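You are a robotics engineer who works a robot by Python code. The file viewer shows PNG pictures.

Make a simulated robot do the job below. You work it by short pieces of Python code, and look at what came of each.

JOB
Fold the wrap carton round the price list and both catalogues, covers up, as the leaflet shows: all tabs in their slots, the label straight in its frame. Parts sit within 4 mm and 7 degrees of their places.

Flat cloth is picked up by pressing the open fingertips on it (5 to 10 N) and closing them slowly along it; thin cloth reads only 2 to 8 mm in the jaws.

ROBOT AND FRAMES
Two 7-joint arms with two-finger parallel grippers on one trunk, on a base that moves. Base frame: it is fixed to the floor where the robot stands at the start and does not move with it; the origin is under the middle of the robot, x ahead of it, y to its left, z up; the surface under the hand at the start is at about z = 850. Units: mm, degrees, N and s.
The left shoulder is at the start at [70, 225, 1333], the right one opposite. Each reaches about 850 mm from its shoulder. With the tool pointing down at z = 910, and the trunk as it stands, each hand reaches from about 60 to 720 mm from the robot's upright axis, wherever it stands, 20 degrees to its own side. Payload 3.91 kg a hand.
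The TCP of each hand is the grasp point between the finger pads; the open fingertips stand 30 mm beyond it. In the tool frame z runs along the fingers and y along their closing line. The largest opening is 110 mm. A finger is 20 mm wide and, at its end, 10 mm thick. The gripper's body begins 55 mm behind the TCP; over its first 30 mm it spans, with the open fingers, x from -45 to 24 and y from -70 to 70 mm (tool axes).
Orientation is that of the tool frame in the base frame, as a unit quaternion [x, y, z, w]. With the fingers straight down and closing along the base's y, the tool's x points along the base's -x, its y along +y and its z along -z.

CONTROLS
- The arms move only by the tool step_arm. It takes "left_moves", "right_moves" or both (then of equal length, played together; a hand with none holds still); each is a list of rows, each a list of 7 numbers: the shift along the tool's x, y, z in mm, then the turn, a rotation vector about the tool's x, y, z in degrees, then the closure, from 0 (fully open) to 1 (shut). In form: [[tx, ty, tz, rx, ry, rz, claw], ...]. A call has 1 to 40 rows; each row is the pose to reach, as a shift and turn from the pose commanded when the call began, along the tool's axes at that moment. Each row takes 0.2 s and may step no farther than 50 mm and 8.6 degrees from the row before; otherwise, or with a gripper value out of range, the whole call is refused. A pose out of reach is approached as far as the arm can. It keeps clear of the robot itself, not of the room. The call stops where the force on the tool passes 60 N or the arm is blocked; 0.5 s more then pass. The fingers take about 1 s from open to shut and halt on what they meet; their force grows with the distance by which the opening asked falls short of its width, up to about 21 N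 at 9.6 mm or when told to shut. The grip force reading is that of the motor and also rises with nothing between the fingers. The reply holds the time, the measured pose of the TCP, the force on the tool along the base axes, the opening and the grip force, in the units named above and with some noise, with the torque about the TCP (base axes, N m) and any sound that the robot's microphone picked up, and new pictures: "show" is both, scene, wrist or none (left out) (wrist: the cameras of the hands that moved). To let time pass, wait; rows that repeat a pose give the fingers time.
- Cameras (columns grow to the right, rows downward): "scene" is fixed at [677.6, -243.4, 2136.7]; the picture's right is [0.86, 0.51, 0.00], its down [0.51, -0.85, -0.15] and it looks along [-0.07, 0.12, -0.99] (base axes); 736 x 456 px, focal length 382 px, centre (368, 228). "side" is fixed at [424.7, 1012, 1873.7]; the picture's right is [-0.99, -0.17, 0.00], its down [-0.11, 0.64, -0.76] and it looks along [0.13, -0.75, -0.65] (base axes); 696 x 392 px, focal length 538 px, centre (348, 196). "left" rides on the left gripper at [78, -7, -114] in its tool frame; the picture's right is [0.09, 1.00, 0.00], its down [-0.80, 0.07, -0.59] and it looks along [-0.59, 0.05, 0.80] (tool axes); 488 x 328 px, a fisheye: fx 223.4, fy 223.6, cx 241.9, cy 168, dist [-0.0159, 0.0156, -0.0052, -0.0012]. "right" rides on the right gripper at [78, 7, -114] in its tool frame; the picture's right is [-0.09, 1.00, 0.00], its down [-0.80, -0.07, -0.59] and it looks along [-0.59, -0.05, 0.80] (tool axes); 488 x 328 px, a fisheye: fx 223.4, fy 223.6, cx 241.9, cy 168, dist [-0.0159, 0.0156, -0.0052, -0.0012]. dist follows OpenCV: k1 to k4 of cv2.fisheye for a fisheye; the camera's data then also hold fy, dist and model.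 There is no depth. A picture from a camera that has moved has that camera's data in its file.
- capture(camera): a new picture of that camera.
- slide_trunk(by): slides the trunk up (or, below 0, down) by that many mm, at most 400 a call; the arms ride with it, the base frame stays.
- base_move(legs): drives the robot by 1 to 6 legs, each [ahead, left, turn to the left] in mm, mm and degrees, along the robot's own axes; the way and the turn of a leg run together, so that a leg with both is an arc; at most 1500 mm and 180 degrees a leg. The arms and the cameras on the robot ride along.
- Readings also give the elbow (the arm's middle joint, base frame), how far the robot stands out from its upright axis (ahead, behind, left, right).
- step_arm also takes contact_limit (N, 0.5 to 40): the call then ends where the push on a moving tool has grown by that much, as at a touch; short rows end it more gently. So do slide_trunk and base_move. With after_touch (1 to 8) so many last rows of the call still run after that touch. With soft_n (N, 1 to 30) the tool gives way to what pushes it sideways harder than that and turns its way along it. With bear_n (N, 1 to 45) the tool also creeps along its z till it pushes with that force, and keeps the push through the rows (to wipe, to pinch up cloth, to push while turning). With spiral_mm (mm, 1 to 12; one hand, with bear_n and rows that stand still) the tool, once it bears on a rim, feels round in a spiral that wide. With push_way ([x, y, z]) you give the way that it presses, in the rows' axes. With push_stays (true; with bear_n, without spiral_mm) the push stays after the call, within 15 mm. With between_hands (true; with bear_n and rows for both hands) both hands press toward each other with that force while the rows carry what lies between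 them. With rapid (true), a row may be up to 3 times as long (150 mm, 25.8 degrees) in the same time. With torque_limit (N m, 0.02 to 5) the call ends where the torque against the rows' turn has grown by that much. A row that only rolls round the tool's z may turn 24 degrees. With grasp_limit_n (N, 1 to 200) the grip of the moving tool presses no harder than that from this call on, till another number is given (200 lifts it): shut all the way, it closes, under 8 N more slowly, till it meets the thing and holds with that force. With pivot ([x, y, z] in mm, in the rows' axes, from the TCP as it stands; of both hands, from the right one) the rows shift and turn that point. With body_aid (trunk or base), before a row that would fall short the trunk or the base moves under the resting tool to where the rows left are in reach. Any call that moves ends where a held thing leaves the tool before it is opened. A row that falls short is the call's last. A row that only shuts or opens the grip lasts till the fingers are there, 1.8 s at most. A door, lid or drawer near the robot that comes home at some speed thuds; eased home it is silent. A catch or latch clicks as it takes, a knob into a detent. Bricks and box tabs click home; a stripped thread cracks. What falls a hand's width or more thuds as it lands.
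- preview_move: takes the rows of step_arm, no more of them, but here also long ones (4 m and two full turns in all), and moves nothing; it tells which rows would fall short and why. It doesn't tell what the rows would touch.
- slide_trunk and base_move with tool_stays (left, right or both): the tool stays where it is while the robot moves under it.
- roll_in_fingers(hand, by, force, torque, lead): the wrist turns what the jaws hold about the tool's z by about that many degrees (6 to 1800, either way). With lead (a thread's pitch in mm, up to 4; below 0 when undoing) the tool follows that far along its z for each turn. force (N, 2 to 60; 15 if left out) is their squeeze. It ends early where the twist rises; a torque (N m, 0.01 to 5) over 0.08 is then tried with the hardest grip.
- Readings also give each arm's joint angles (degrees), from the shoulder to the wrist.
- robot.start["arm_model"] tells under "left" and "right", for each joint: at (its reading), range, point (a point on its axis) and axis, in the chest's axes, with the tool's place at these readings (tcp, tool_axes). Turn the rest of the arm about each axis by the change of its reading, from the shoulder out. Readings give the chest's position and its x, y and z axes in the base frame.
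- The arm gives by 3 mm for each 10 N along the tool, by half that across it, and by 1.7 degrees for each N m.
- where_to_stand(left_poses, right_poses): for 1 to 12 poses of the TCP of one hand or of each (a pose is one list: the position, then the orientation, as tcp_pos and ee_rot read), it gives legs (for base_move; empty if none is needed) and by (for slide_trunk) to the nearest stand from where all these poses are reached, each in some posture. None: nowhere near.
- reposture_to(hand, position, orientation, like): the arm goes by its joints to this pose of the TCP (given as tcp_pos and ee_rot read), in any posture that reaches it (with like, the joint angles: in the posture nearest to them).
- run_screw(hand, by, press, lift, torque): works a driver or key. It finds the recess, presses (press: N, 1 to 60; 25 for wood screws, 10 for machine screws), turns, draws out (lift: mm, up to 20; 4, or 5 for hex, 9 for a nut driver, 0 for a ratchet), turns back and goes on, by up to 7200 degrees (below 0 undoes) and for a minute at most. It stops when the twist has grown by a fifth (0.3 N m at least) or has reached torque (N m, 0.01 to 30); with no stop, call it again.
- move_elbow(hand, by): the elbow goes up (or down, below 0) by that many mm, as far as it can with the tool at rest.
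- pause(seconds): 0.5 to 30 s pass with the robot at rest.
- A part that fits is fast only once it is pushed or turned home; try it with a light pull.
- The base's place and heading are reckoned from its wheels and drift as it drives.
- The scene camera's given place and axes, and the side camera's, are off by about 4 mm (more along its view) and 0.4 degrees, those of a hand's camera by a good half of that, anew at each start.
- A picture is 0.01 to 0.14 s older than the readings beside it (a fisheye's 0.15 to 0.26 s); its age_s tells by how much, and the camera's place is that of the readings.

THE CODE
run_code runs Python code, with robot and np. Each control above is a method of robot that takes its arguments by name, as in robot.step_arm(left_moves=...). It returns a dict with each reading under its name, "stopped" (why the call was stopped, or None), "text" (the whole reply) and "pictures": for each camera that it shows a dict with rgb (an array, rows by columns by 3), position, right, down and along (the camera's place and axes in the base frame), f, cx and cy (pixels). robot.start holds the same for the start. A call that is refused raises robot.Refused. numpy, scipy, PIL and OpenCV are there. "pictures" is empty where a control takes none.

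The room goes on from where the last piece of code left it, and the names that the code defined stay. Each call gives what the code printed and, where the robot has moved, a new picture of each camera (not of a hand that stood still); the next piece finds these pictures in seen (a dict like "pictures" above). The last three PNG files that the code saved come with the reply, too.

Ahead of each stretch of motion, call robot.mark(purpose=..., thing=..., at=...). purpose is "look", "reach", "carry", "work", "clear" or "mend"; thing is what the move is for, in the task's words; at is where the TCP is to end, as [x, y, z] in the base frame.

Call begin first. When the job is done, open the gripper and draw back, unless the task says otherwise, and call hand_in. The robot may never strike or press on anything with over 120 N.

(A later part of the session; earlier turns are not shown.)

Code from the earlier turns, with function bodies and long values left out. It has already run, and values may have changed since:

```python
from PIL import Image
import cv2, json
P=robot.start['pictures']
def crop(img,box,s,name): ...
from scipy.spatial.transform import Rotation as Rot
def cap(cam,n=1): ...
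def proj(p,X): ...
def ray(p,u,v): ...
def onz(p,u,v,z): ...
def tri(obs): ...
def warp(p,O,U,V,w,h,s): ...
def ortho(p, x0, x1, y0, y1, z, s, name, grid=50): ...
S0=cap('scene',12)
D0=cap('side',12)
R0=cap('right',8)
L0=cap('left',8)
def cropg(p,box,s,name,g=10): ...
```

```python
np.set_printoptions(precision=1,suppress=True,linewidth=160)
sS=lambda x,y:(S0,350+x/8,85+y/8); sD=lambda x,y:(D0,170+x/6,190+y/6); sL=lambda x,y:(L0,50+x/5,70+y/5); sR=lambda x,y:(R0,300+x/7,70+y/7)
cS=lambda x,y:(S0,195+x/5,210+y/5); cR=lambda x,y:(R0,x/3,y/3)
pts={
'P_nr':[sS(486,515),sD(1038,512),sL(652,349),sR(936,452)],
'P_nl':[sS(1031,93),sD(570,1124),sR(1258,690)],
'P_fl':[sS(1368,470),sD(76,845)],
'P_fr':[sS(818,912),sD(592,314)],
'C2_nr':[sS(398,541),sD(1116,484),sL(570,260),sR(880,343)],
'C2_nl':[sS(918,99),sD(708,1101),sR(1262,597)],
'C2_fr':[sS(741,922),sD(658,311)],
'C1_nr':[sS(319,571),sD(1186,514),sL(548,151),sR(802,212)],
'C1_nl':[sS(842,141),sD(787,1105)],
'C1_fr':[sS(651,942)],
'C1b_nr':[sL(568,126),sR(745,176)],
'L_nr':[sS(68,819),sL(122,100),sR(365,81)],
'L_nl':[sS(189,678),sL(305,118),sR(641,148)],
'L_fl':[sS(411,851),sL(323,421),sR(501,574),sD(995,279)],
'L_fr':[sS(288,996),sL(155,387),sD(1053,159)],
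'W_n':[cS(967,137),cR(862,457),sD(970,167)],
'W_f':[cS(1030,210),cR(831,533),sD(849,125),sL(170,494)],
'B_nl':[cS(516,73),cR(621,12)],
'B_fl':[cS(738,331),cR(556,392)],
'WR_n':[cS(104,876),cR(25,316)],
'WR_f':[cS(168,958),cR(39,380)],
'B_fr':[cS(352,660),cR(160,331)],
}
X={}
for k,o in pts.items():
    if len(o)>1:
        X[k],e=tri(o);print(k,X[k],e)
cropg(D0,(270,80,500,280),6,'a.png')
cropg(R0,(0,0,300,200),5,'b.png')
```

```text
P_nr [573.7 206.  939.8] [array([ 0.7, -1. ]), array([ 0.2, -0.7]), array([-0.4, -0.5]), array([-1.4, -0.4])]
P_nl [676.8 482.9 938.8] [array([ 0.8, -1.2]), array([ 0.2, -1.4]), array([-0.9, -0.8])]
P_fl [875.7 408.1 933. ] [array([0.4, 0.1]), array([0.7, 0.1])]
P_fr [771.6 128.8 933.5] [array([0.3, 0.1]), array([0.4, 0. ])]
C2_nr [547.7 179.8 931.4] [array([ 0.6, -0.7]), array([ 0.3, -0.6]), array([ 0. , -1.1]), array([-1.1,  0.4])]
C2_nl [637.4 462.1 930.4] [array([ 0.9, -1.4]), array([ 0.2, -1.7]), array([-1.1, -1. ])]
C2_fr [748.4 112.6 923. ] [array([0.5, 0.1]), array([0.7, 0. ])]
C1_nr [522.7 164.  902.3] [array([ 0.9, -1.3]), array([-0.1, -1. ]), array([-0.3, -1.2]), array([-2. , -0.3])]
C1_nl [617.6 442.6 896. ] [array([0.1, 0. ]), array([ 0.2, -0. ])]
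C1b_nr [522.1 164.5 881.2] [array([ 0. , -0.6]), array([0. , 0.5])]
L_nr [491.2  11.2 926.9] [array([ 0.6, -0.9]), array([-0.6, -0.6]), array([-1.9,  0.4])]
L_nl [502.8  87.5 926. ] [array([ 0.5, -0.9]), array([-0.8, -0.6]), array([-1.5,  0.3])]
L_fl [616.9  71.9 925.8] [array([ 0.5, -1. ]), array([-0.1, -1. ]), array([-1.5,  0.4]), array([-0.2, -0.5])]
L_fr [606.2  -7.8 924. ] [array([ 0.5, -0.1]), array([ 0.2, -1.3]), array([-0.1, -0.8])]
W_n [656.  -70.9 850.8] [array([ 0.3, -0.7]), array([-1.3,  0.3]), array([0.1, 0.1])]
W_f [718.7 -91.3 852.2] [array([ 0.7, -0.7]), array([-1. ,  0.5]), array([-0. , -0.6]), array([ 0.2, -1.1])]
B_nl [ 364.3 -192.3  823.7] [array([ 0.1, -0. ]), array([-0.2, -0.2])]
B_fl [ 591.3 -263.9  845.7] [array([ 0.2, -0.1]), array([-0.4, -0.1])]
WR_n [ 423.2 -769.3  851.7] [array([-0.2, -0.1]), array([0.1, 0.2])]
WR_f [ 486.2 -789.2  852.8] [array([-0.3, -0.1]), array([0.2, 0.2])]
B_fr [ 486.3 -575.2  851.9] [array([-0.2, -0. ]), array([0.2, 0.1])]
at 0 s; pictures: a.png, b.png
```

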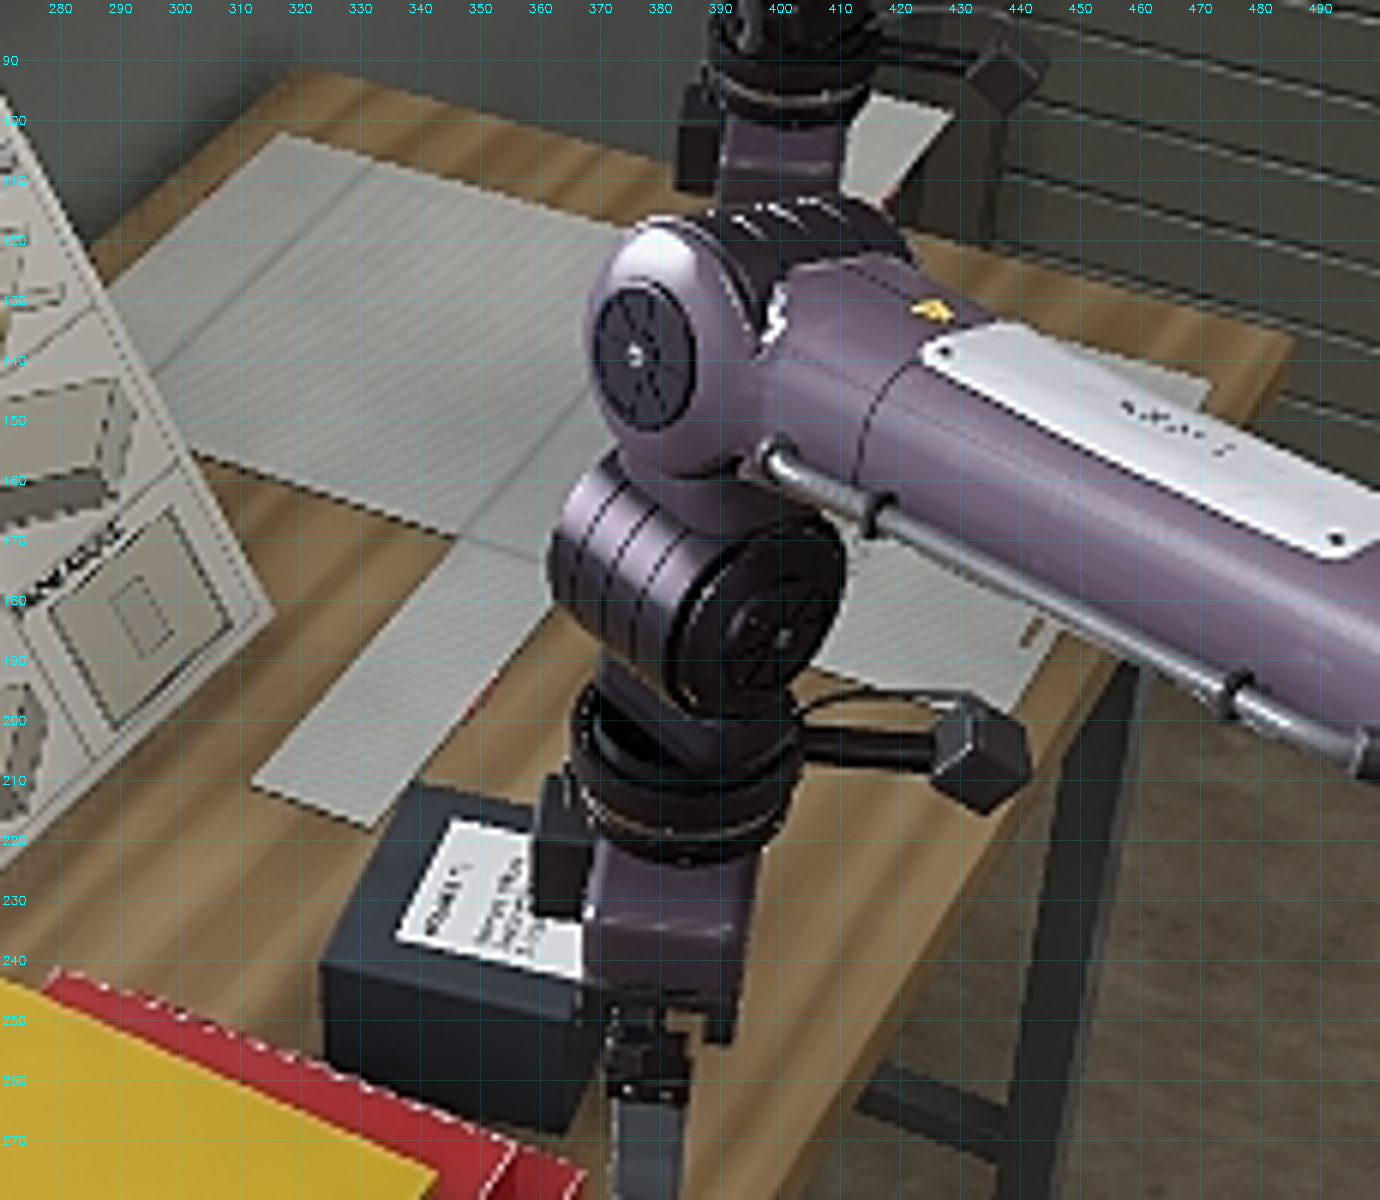

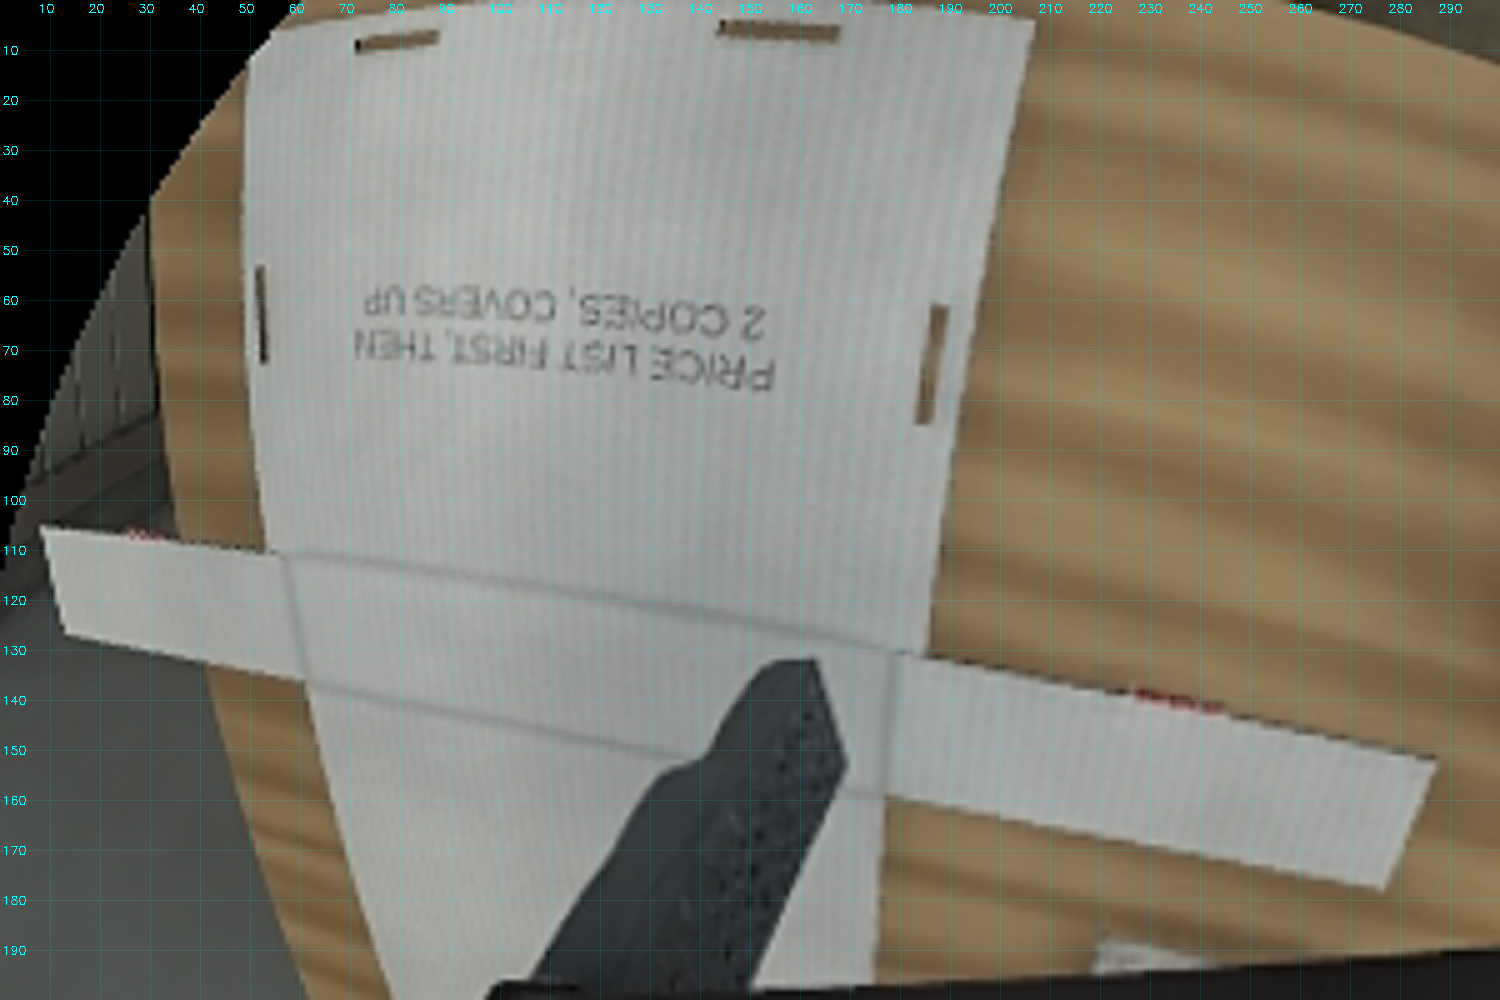

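```python
for i in range(3):
    r=robot.capture(camera='right'); p=r['pictures']['right']
    print(p['position'],np.round(p['along']*1000,1), [k for k in r.keys()] if i==0 else '')
print(r['text'])
print(R0['position'],L0['position'])
aD=lambda x,y:(D0,140+x/6,80+y/6); bS=lambda x,y:(S0,375+x/6,200+y/6)
LF={}
for k,o in {'tl':[aD(75,537),bS(1043,232)],'tr':[aD(768,70),bS(301,801)],'br':[aD(1056,612),bS(68,515)],'bl':[aD(478,1148),bS(657,74)]}.items():
    LF[k],e=tri(o);print(k,LF[k],e)
src=np.float32([[140+75/6,80+537/6],[140+768/6,80+70/6],[140+1056/6,80+612/6],[140+478/6,80+1148/6]])-0.5
H=cv2.getPerspectiveTransform(src,np.float32([[0,0],[1400,0],[1400,1000],[0,1000]]))
Image.fromarray(cv2.warpPerspective(D0['rgb'],H,(1400,1000),flags=cv2.INTER_LANCZOS4)).save('a.png')
crop(D0['rgb'],(330,0,696,392),3,'b.png')
crop(S0['rgb'],(0,0,460,456),3,'c.png')
```

```text
[ 412.7 -137.7 1223.4] [ 591.1  -52.9 -804.8] ['stopped', 'text', 'taken', 'pictures']
[ 412.7 -137.7 1223.4] [ 591.1  -52.9 -804.8] 
[ 412.7 -137.7 1223.4] [ 591.1  -52.9 -804.8] 
taken
[ 412.7 -137.7 1223.4] [ 405.6  285.9 1230.7]
tl [1036.1  112.9 1111.1] [array([0.9, 0.2]), array([0.8, 0.1])]
tr [ 871.9 -275.5 1114.2] [array([0.6, 0.1]), array([0.6, 0.2])]
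br [ 732.7 -216.8  853.3] [array([ 0.1, -0. ]), array([0., 0.])]
bl [895.4 170.5 850.5] [array([0.4, 0. ]), array([0.3, 0.1])]
at 0 s; pictures: a.png, b.png, c.png
```

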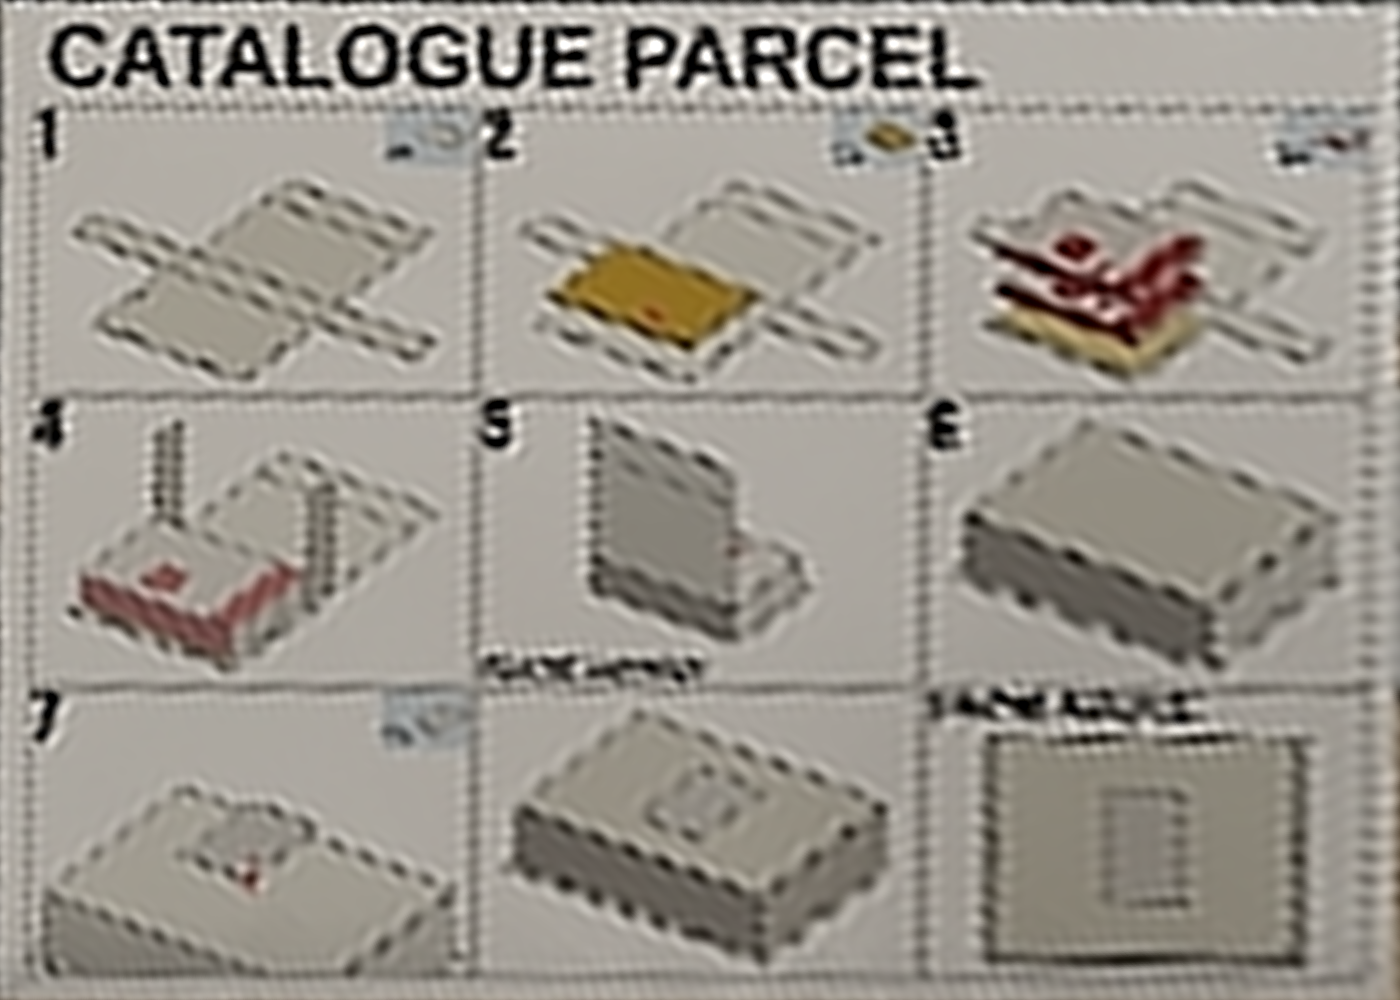

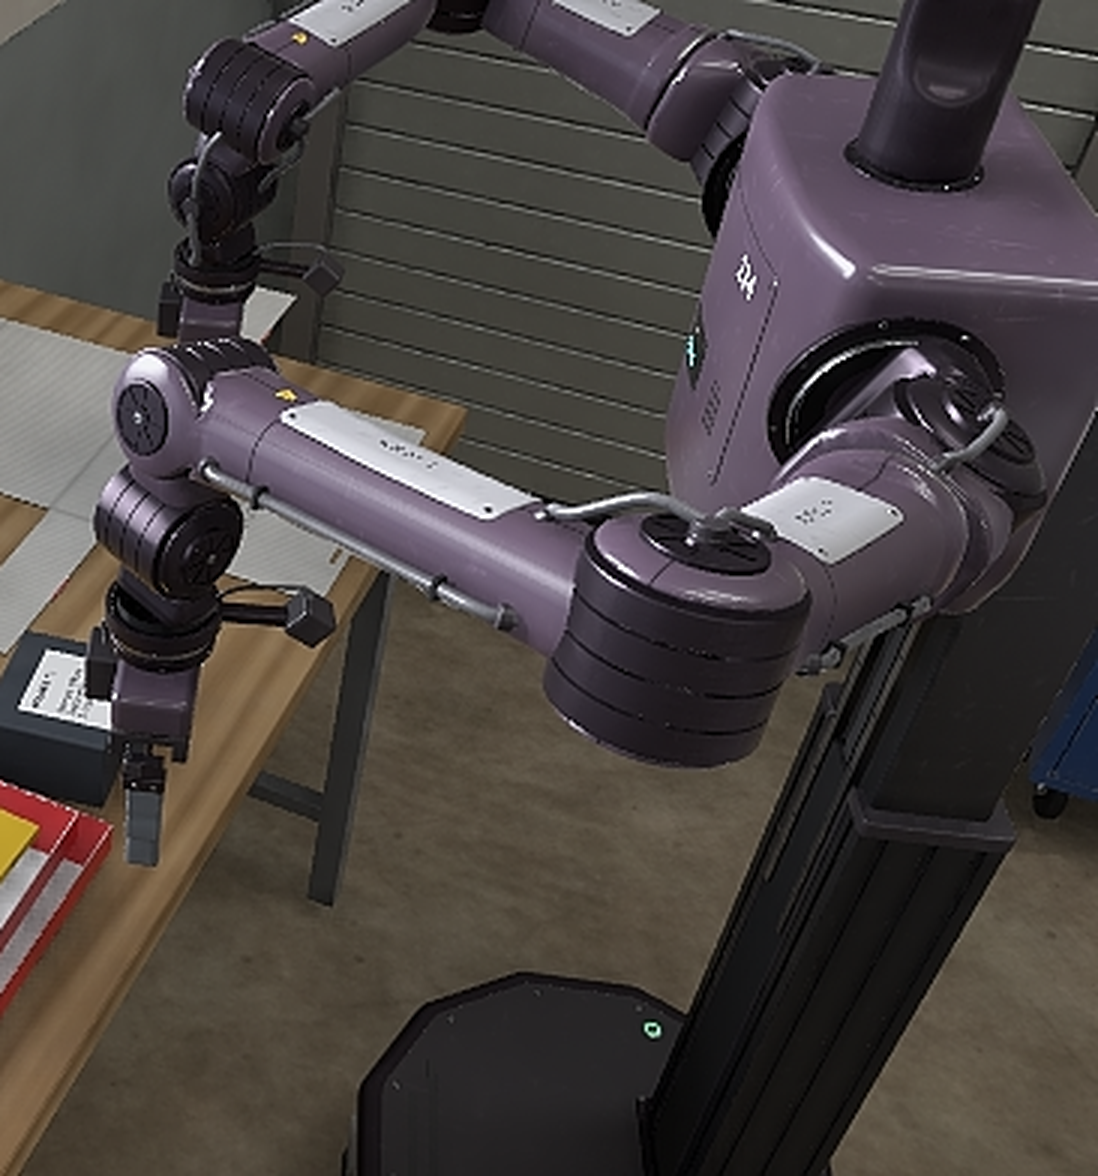

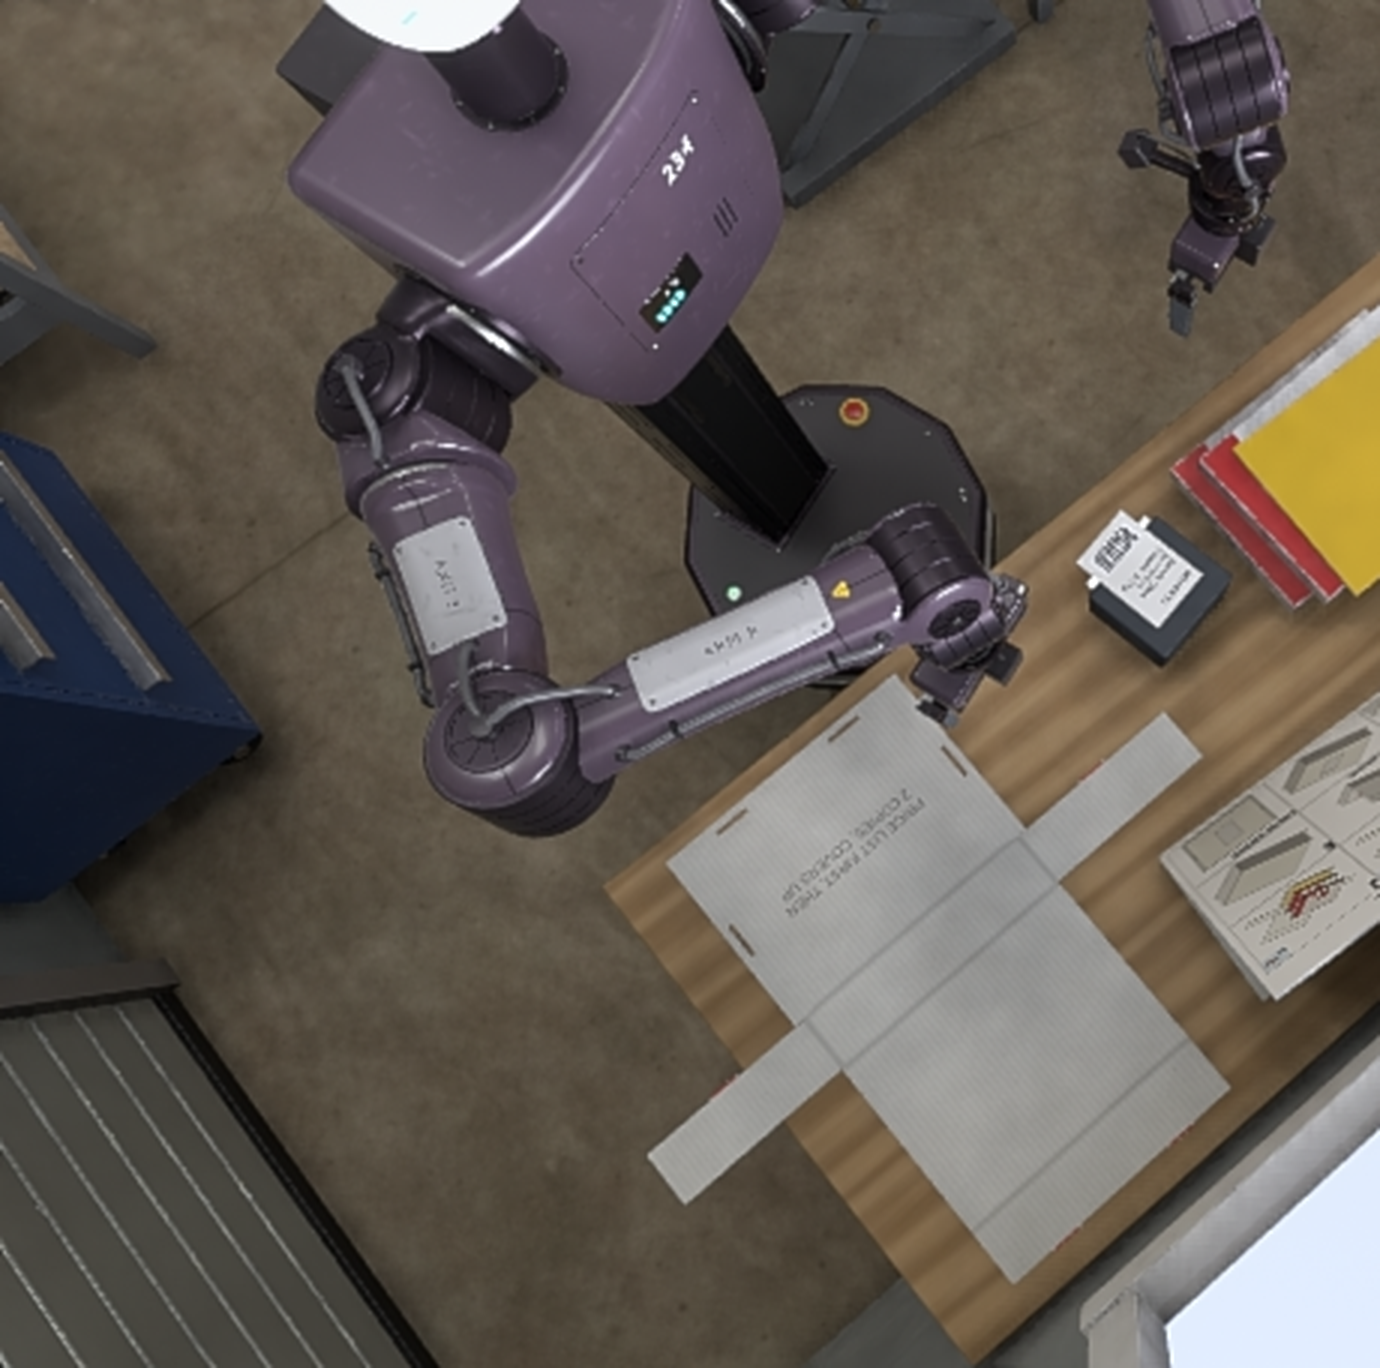

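```python
from scipy.optimize import least_squares
from scipy.ndimage import map_coordinates, gaussian_filter1d
def Rz(a):
    a=np.radians(a);return np.array([[np.cos(a),-np.sin(a),0],[np.sin(a),np.cos(a),0],[0,0,1]])
def corr(p,c):
    # c: shift (camera axes) and rotation (deg, camera axes)
    M=np.stack([p['right'],p['down'],p['along']],1);u,_,vt=np.linalg.svd(M);M=u@vt
    q=dict(p);q['position']=p['position']+M@c[:3];M2=M@Rot.from_rotvec(np.radians(c[3:])).as_matrix()
    q['right'],q['down'],q['along']=M2.T;return q
TH=-18.5
def view(p,O,th,u0,u1,v0,v1,z,s,name,grid=20,ret=False):
    R=Rz(th);O3=np.array([O[0],O[1],z])+R@[u1,v1,0]
    im=warp(p,O3,R@[0,-1,0],R@[-1,0,0],v1-v0,u1-u0,s).copy();ov=im.copy()
    for x in range(int(np.ceil(u0/grid))*grid,int(u1),grid):
        r=int((u1-x)*s);cv2.line(ov,(0,r),(im.shape[1],r),(0,255,255),1)
    for y in range(int(np.ceil(v0/grid))*grid,int(v1),grid):
        c=int((v1-y)*s);cv2.line(ov,(c,0),(c,im.shape[0]),(0,255,255),1)
    im=cv2.addWeighted(im,0.82,ov,0.18,0)
    for x in range(int(np.ceil(u0/grid))*grid,int(u1),grid): cv2.putText(im,str(x),(2,int((u1-x)*s)+4),0,0.4,(0,0,255),1)
    for y in range(int(np.ceil(v0/grid))*grid,int(v1),grid): cv2.putText(im,str(y),(int((v1-y)*s)-12,12),0,0.4,(0,0,255),1)
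    if ret: return im
    Image.fromarray(im).save(name)
a=onz(R0,925/5,655/5,853);b=onz(R0,267/5,552/5,853);O0=(a+b)/2;print(a,b,O0,np.linalg.norm(a-b),np.degrees(np.arctan2(-(a-b)[0],(a-b)[1])))
view(R0,O0,-18.6,-260,100,-200,200,853,3.5,'a.png')
view(S0,O0,-18.6,-280,420,-400,400,853,1.7,'b.png',50)
view(R0,O0,-18.6,-40,100,100,400,853,5,'c.png')
```

```text
[ 588.9 -261.6  853. ] [ 485.7 -574.2  853. ] [ 537.3 -417.9  853. ] 329.1306998950921 -18.25631032713642
at 0 s; pictures: a.png, b.png, c.png
```

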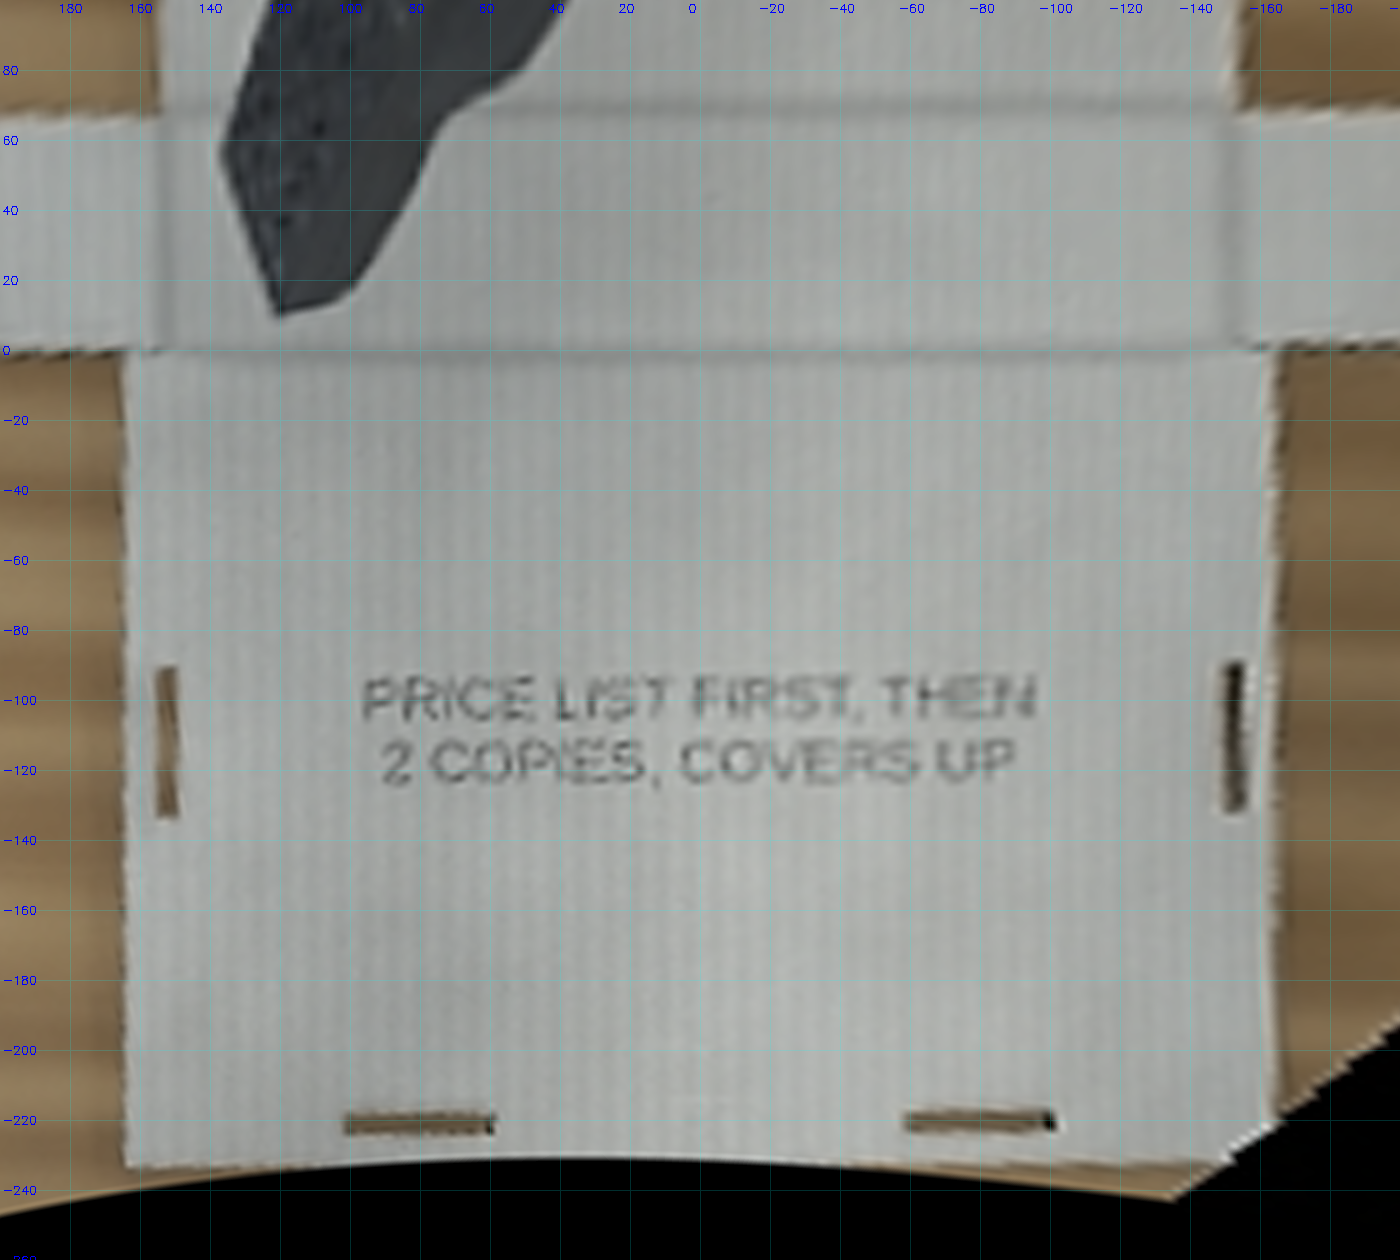

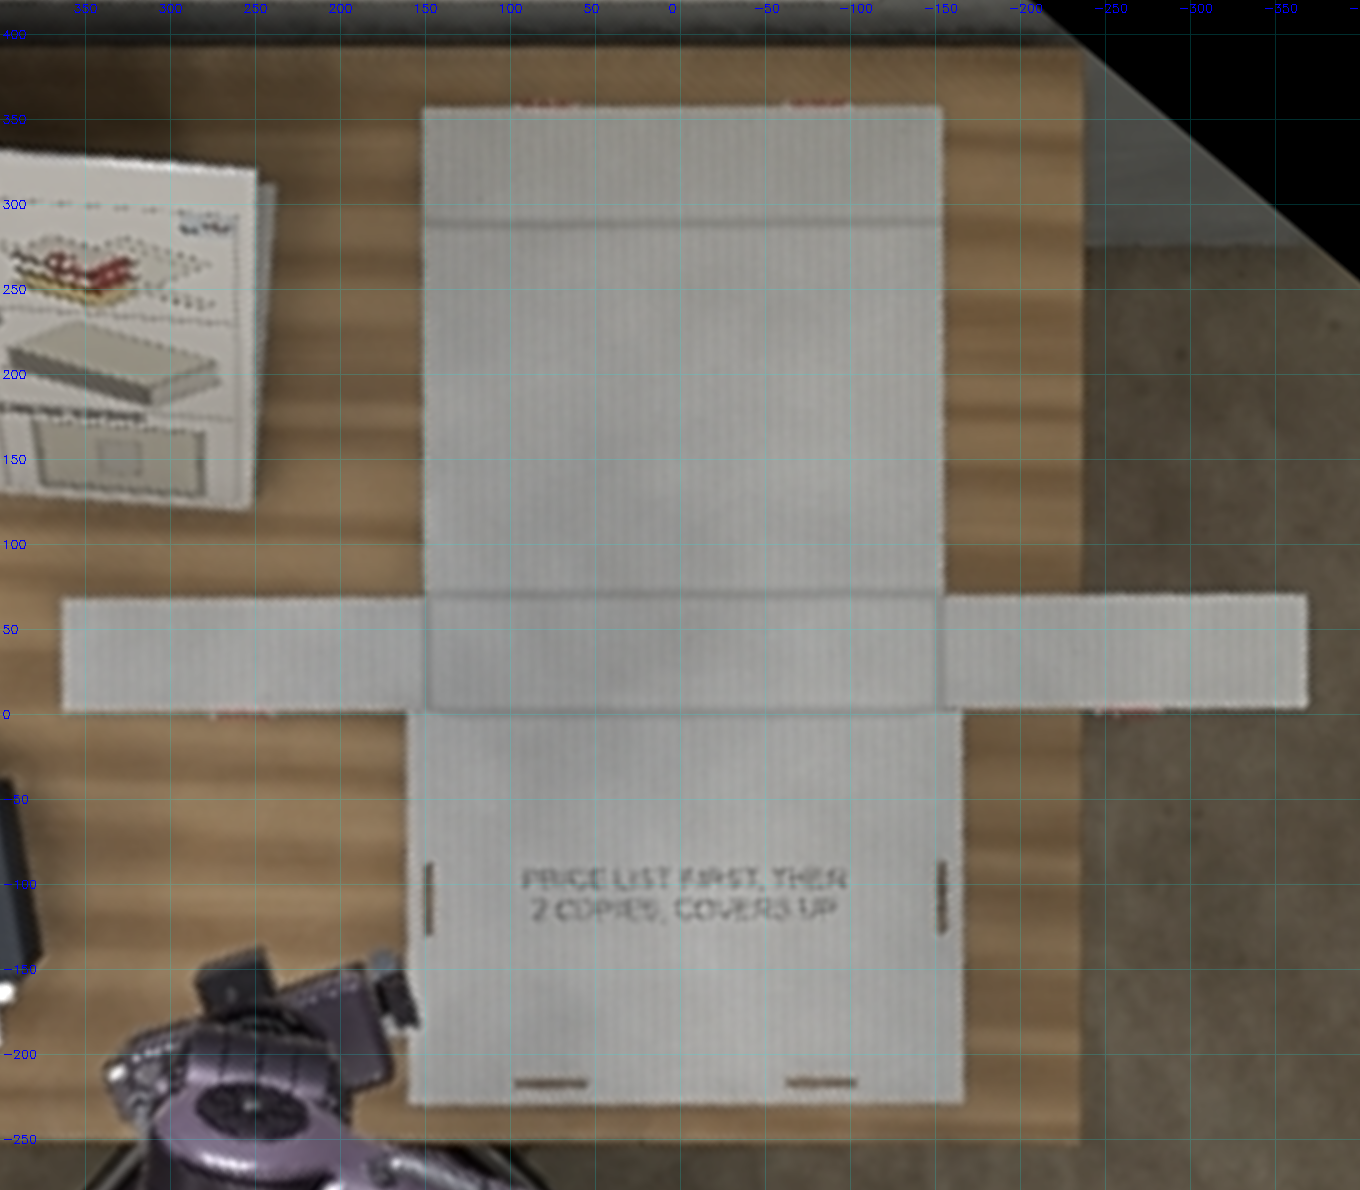

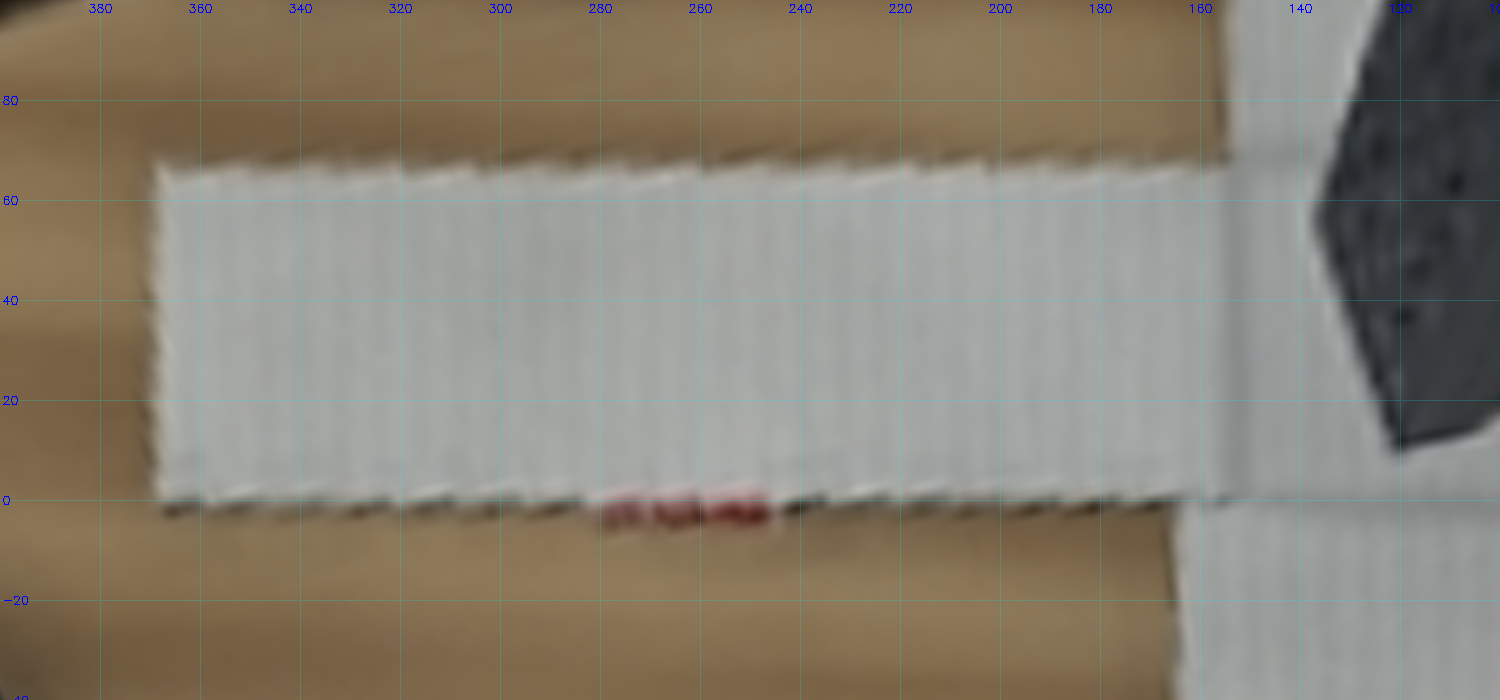

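```python
def edgepts(p,A,B,n=25,w=2.5,chan=None,sign=0,thr=4,trim=0.06,dirv=None):
    # sub-pixel edge points along projected segment AB; dirv: 3D outward direction for sign
    img=p['rgb'].astype(float);A=np.asarray(A,float);B=np.asarray(B,float);out=[]
    ch=np.array(chan if chan is not None else [1/3,1/3,1/3]);g=img@ch
    ts=np.linspace(trim,1-trim,n);s=np.arange(-w-1.5,w+1.51,0.1)
    for t in ts:
        Xp=A+(B-A)*t;q=proj(p,Xp);tq=proj(p,Xp+(B-A)*1e-3)-q;tq/=np.linalg.norm(tq);nq=np.array([-tq[1],tq[0]])
        if dirv is not None and (proj(p,Xp+np.asarray(dirv,float))-q)@nq<0: nq=-nq
        if not(3<q[0]<img.shape[1]-3 and 3<q[1]<img.shape[0]-3): continue
        if p.get('model')=='fisheye' and np.hypot(q[0]-p['cx'],q[1]-p['cy'])>240: continue
        pr=0
        for k in(-1,0,1):
            xy=q+k*tq+s[:,None]*nq-0.5;pr=pr+map_coordinates(g,[xy[:,1],xy[:,0]],order=1,mode='nearest')/3
        d=gaussian_filter1d(pr,6,order=1,mode='nearest')*10
        d=np.abs(d) if sign==0 else d*sign
        m=np.abs(s)<=w;i=np.argmax(np.where(m,d,-1e9))
        if d[i]>thr and abs(s[i])<w-0.15: out.append((t,q+s[i]*nq))
    return out
def lineres(p,A,B,obs):
    if not obs: return np.zeros(0)
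    t=np.array([o[0] for o in obs]);uv=np.array([o[1] for o in obs]);Xp=A+(B-A)*t[:,None]
    q=proj(p,Xp);tq=proj(p,Xp+(B-A)*1e-3)-q;tq/=np.linalg.norm(tq,axis=1)[:,None]
    return (uv-q)[:,0]*-tq[:,1]+(uv-q)[:,1]*tq[:,0]
def rect(cx,cy,th,z,du=210,dv=297):
    R=Rz(th);c=np.array([cx,cy,z])
    return {k:c+R@[a*du/2,b*dv/2,0] for k,(a,b) in dict(nr=(-1,-1),nl=(-1,1),fl=(1,1),fr=(1,-1)).items()}
cams={'S':S0,'D':D0,'R':R0,'L':L0}
def cname(p): return [k for k,v in cams.items() if v is p][0]
par={'cS':np.zeros(6),'cD':np.zeros(6),'cR':np.zeros(6),'cL':np.zeros(6),'K':np.array([537.3,-417.9,-18.3,852.5]),'Kd':np.array([164,232,153,367,67,357.]),
 'P':np.array([724,306,-20.5,936.]),'C2':np.array([693,288,-17.8,929.]),'C1':np.array([670,270,-19,900.]),'Lb':np.array([554,41,-8.5,925,78,116.])}
def pack(par): return np.concatenate([par[k] for k in par])
def unpack(x,par):
    o={};i=0
    for k in par: o[k]=x[i:i+len(par[k])];i+=len(par[k])
    return o
def model(q):
    M={}
    for b in('P','C2','C1'):
        for k,v in rect(*q[b]).items(): M[b+'_'+k]=v
    for k,v in rect(*q['Lb']).items(): M['L_'+k]=v
    x,y,th,z=q['K'];bw,bd,lw,ww,wh,ll=q['Kd'];T=lambda u,v:np.array([x,y,z])+Rz(th)@[u,v,0]
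    M.update(B_nl=T(-bd,bw),B_nr=T(-bd,-bw),B_fl=T(0,bw),B_fr=T(0,-bw),W_n=T(0.7,ww),W_f=T(wh,ww),WR_n=T(0.7,-ww),WR_f=T(wh,-ww),D_nl=T(wh,lw),D_nr=T(wh,-lw),D_fl=T(ll,lw),D_fr=T(ll,-lw))
    return M
gD=lambda x,y:(D0,270+x/6,80+y/6)
pts['B_nr']=[cS(135,388),gD(1213,381)];pts['D_fr']=[cS(716,1091),gD(283,130)];pts['D_fl']=[cS(1077,762)];pts['D_nl']=[cS(790,421),gD(458,538)];pts['WR_n'].append(gD(955,111))
def priors(q):
    return np.concatenate([q['cS']/[3,3,6,.3,.3,.3],q['cD']/[3,3,6,.3,.3,.3],q['cR']/[1.5,1.5,2.5,.2,.2,.2],q['cL']/[1.5,1.5,2.5,.2,.2,.2]])
def res1(x):
    q=unpack(x,par);M=model(q);C={k:corr(cams[k],q['c'+k]) for k in cams};r=[priors(q)]
    for k,o in pts.items():
        if k in M:
            for p,u,v in o: r.append((proj(C[cname(p)],M[k])-[u,v])/0.35)
    return np.concatenate(r)
s=least_squares(res1,pack(par));q1=unpack(s.x,par);np.set_printoptions(precision=2)
print(s.cost,len(s.fun));[print(k,v) for k,v in q1.items()]
M=model(q1);C={k:corr(cams[k],q1['c'+k]) for k in cams}
ed={'S':'P_nr-P_nl P_nl-P_fl P_fl-P_fr P_fr-P_nr L_nr-L_nl L_nl-L_fl L_fl-L_fr L_fr-L_nr B_nl-B_nr B_nr-B_fr B_fr-WR_n WR_n-WR_f WR_f-D_nr D_nr-D_fr D_fr-D_fl D_fl-D_nl D_nl-W_f W_f-W_n W_n-B_fl',
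'D':'P_nr-P_nl P_nl-P_fl P_fl-P_fr P_fr-P_nr D_nl-W_f W_f-W_n L_fl-L_fr',
'R':'P_nr-P_nl L_nr-L_nl L_nl-L_fl B_nl-B_fl B_nr-B_fr B_fr-WR_n WR_n-WR_f WR_f-D_nr D_nl-W_f W_f-W_n W_n-B_fl',
'L':'L_nr-L_nl L_nl-L_fl L_fl-L_fr L_fr-L_nr P_nr-P_nl'}
E=[]
for c,l in ed.items():
    for e in l.split():
        a,b=e.split('-');ch=[0,1,-1] if a[0]=='P' else [0,0.3,0.7]
        E.append((c,a,b,edgepts(C[c],M[a],M[b],n=16,w=1.5,chan=ch)))
def res2(x):
    q=unpack(x,par);M=model(q);C={k:corr(cams[k],q['c'+k]) for k in cams}
    return np.concatenate([res1(x)]+[lineres(C[c],M[a],M[b],o)/0.5 for c,a,b,o in E])
s=least_squares(res2,s.x,loss='soft_l1');q2=unpack(s.x,par);sd=unpack(np.sqrt(np.diag(np.linalg.inv(s.jac.T@s.jac))),par)
print(s.cost,len(s.fun));[print(k,v,sd[k]) for k,v in q2.items()]
```

```text
33.07870630542911 154
cS [ 1.12 -1.77 -6.    0.12  0.07 -0.01]
cD [-0.38 -3.51 -0.11 -0.13  0.02  0.12]
cR [ 0.   -0.54  1.66 -0.17  0.02 -0.07]
cL [ 0.07 -0.3   0.44  0.14  0.13  0.12]
K [ 538.98 -416.95  -18.35  852.85]
Kd [164.04 232.27 153.65 367.44  67.51 356.07]
P [724.14 309.79 -20.55 940.37]
C2 [692.96 291.12 -17.68 931.37]
C1 [669.69 272.73 -18.74 903.54]
Lb [553.98  43.49  -8.39 926.02 115.16  77.7 ]
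58.587334132075824 821
cS [ 0.73 -0.87 -4.58  0.22  0.06 -0.12] [2.27 2.41 2.1  0.12 0.1  0.12]
cD [-1.59 -3.67  0.38 -0.15  0.09 -0.06] [2.55 2.71 1.84 0.1  0.11 0.13]
cR [ 0.06 -0.5   0.99 -0.02  0.1  -0.07] [1.19 1.29 1.86 0.12 0.09 0.1 ]
cL [ 0.04 -0.32 -0.19  0.2   0.16  0.29] [1.18 1.28 1.87 0.19 0.18 0.12]
K [ 538.35 -415.84  -18.27  853.53] [1.91 1.48 0.12 1.92]
Kd [163.59 232.35 153.29 366.87  67.06 355.83] [0.4  0.54 0.4  0.69 0.27 0.78]
P [722.58 310.57 -20.52 940.31] [1.54 1.3  0.15 1.78]
C2 [691.5  291.97 -17.54 932.08] [1.56 1.34 0.19 1.86]
C1 [668.16 273.56 -18.63 904.47] [1.57 1.35 0.21 1.99]
Lb [552.77  43.97  -8.5  926.54 115.23  77.57] [1.49 1.17 0.21 1.76 0.33 0.33]
at 0 s; pictures: none, as the robot has not moved
```

```python
cal={'scene':q2['cS'],'side':q2['cD'],'right':q2['cR'],'left':q2['cL']}
K=q2['K'].copy()
def KW(u,v,z): return np.array([K[0],K[1],0])+Rz(K[2])@[u,v,z]
def WK(X): return Rz(K[2]).T@(np.asarray(X,float)-[K[0],K[1],0])
for b in('P','C2','C1','Lb'): print(b,WK([q2[b][0],q2[b][1],q2[b][3]]),q2[b][2]-K[2])
print('robot',WK([3.6,.5,0]));[print(k,WK(v)) for k,v in LF.items()]
AM=robot.start['arm_model']
def rod(a,t):
    Kx=np.array([[0,-a[2],a[1]],[a[2],0,-a[0]],[-a[1],a[0],0]]);return np.eye(3)+np.sin(t)*Kx+(1-np.cos(t))*Kx@Kx
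AMn={h:{k:np.array(v,float) for k,v in AM[h].items()} for h in AM}
for h in AMn: AMn[h]['axis']/=np.linalg.norm(AMn[h]['axis'],axis=1)[:,None]
def fk(h,q):
    m=AMn[h];R=np.eye(3);t=np.zeros(3);P=[];A=[]
    for i in range(7):
        p=m['point'][i];a=m['axis'][i];P.append(R@p+t);A.append(R@a)
        Ri=rod(a,np.radians(q[i]-m['at'][i]));t=t+R@(p-Ri@p);R=R@Ri
    return R@m['tcp']+t,R@m['tool_axes'].T,np.array(P),np.array(A)
def ik(h,p,R,q0,it=80,mg=0):
    m=AMn[h];q=np.array(q0,float);lo=m['range'][:,0]+mg;hi=m['range'][:,1]-mg;q=np.clip(q,lo,hi)
    for _ in range(it):
        pp,RR,P,A=fk(h,q);e=np.r_[p-pp,200*Rot.from_matrix(R@RR.T).as_rotvec()]
        if np.linalg.norm(e)<0.3: break
        J=np.r_[np.cross(A,pp-P).T,200*A.T];act=np.ones(7,bool)
        for _ in range(3):
            Ja=J*act;dq=np.degrees(Ja.T@np.linalg.solve(Ja@Ja.T+100*np.eye(6),e))
            bad=((q<=lo)&(dq<0))|((q>=hi)&(dq>0))
            if not bad.any(): break
            act&=~bad
        dq*=min(1,15/(np.abs(dq).max()+1e-9));q=np.clip(q+dq,lo,hi)
    return q,np.linalg.norm(e)
def Rzx(z,x):
    z=np.array(z,float);z/=np.linalg.norm(z);x=np.array(x,float);x-=z*(x@z);x/=np.linalg.norm(x);return np.stack([x,np.cross(z,x),z],1)
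def sqz(h,c,th,ztip,gap=0,tilt=0):
    # pose of a hand whose finger sides lie `gap` off the book's end
    sg=1 if h=='left' else -1;t=np.radians(tilt)
    R=Rz(th)@Rzx([0,-sg*np.sin(t),-np.cos(t)],[0,sg,0])
    e=np.array([c[0],c[1],ztip])+Rz(th)@[0,sg*(148.5+gap),0]
    return e-R@[-10,0,30],R
def pq(p,R): return [float(a) for a in np.r_[p,Rot.from_matrix(R).as_quat()]]
tgt=KW(-110,0,0)
for tilt in(0,5,20):
    ps={h:[pq(*sqz(h,c,th,z,g,tilt)) for c,th,z,g in[(q2['P'],q2['P'][2],933,0),(q2['P'],q2['P'][2],975,0),(q2['C1'],q2['C1'][2],880,0),(tgt,K[2],855,0),(tgt,K[2],960,0)]] for h in('left','right')}
    print(tilt,robot.where_to_stand(left_poses=ps['left'],right_poses=ps['right']))
```

```text
P [-52.78 747.55 940.31] -2.2501725378653177
C2 [-76.47 720.15 932.08] 0.7271595082538873
C1 [-92.85 695.34 904.47] -0.3639471426051024
Lb [-130.46  441.15  926.54] 9.766899088465498
robot [-638.31  227.72    0.  ]
tl [ 306.88  658.11 1111.09]
tr [ 272.69  237.84 1114.19]
br [122.18 249.92 853.3 ]
bl [155.25 668.75 850.5 ]
0 {'stopped': None, 'text': 'legs: None\nby: None', 'legs': None, 'by': None, 'pictures': {}}
5 {'stopped': None, 'text': 'legs: None\nby: None', 'legs': None, 'by': None, 'pictures': {}}
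20 {'stopped': None, 'text': 'legs: [[225.0, 75.0, 0.0], [0.0, 0.0, -15.0]]\nby: -100.0', 'legs': [[225.0, 75.0, 0.0], [0.0, 0.0, -15.0]], 'by': -100.0, 'pictures': {}}
at 0 s; pictures: scene, side
```

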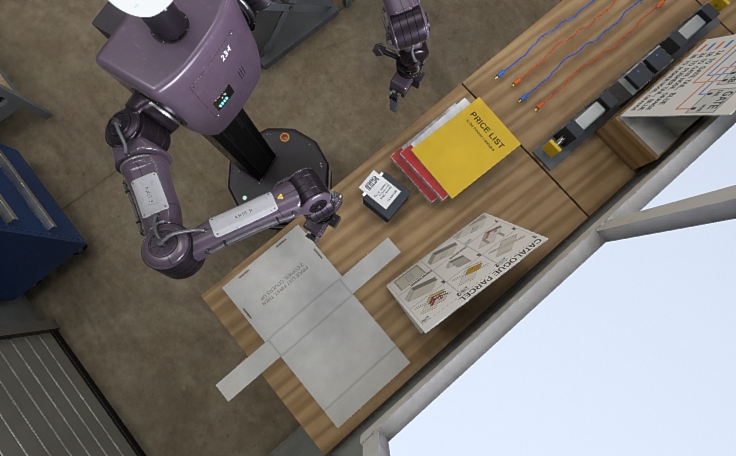

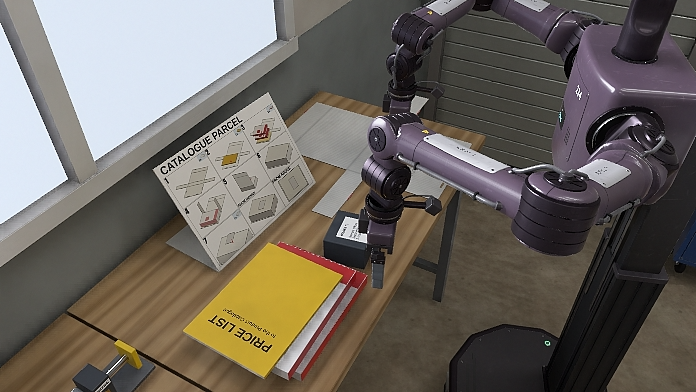

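```python
import time
rng=np.random.default_rng(0)
def seeds(h):
    a=AMn[h]['at'];return [a,np.array([80,20,-100,60,-60,10,50.]),np.array([60,60,-90,90,-50,0,50.])]
def best(h,p,R,mg=2):
    b=None
    for s in seeds(h):
        q,e=ik(h,p,R,s,it=50,mg=mg)
        if b is None or e<b[1]: b=(q,e)
        if e<0.5:break
    return b
t0=time.time()
for cz in(1333,1230,1150):
  print('chest',cz)
  for fwd in(300,350,400,450,500,550):
    row=''
    for lat in range(0,501,50):
        ok=True
        for h in('right','left'):
            p,R=sqz(h,[fwd,lat],0,940-cz)
            q,e=best(h,p,R)
            if e>1: ok=False;break
        row+=' o' if ok else ' '+h[0]
    print(fwd,row)
print(time.time()-t0)
```

```text
chest 1333
300  o o o o o o o r r r r
350  o o o o o o o r r r r
400  o o o o o o o r r r r
450  o o o o o o o r r r r
500  o o o o o o r r r r r
550  o o o o o r r r r r r
chest 1230
300  o o o l o o o r r r r
350  o o o o l o o r r r r
400  o o o o o o o r r r r
450  o o o o o o o r r r r
500  o o o o o o r r r r r
550  o o o o o o r r r r r
chest 1150
300  o l l l o o o r r r r
350  o o o l l o o r r r r
400  o o o o l l l r r r r
450  o o o o o o l r r r r
500  o o o o o o r r r r r
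550  o o o o o o r r r r r
8.383500337600708
at 0 s; pictures: none, as the robot has not moved
```

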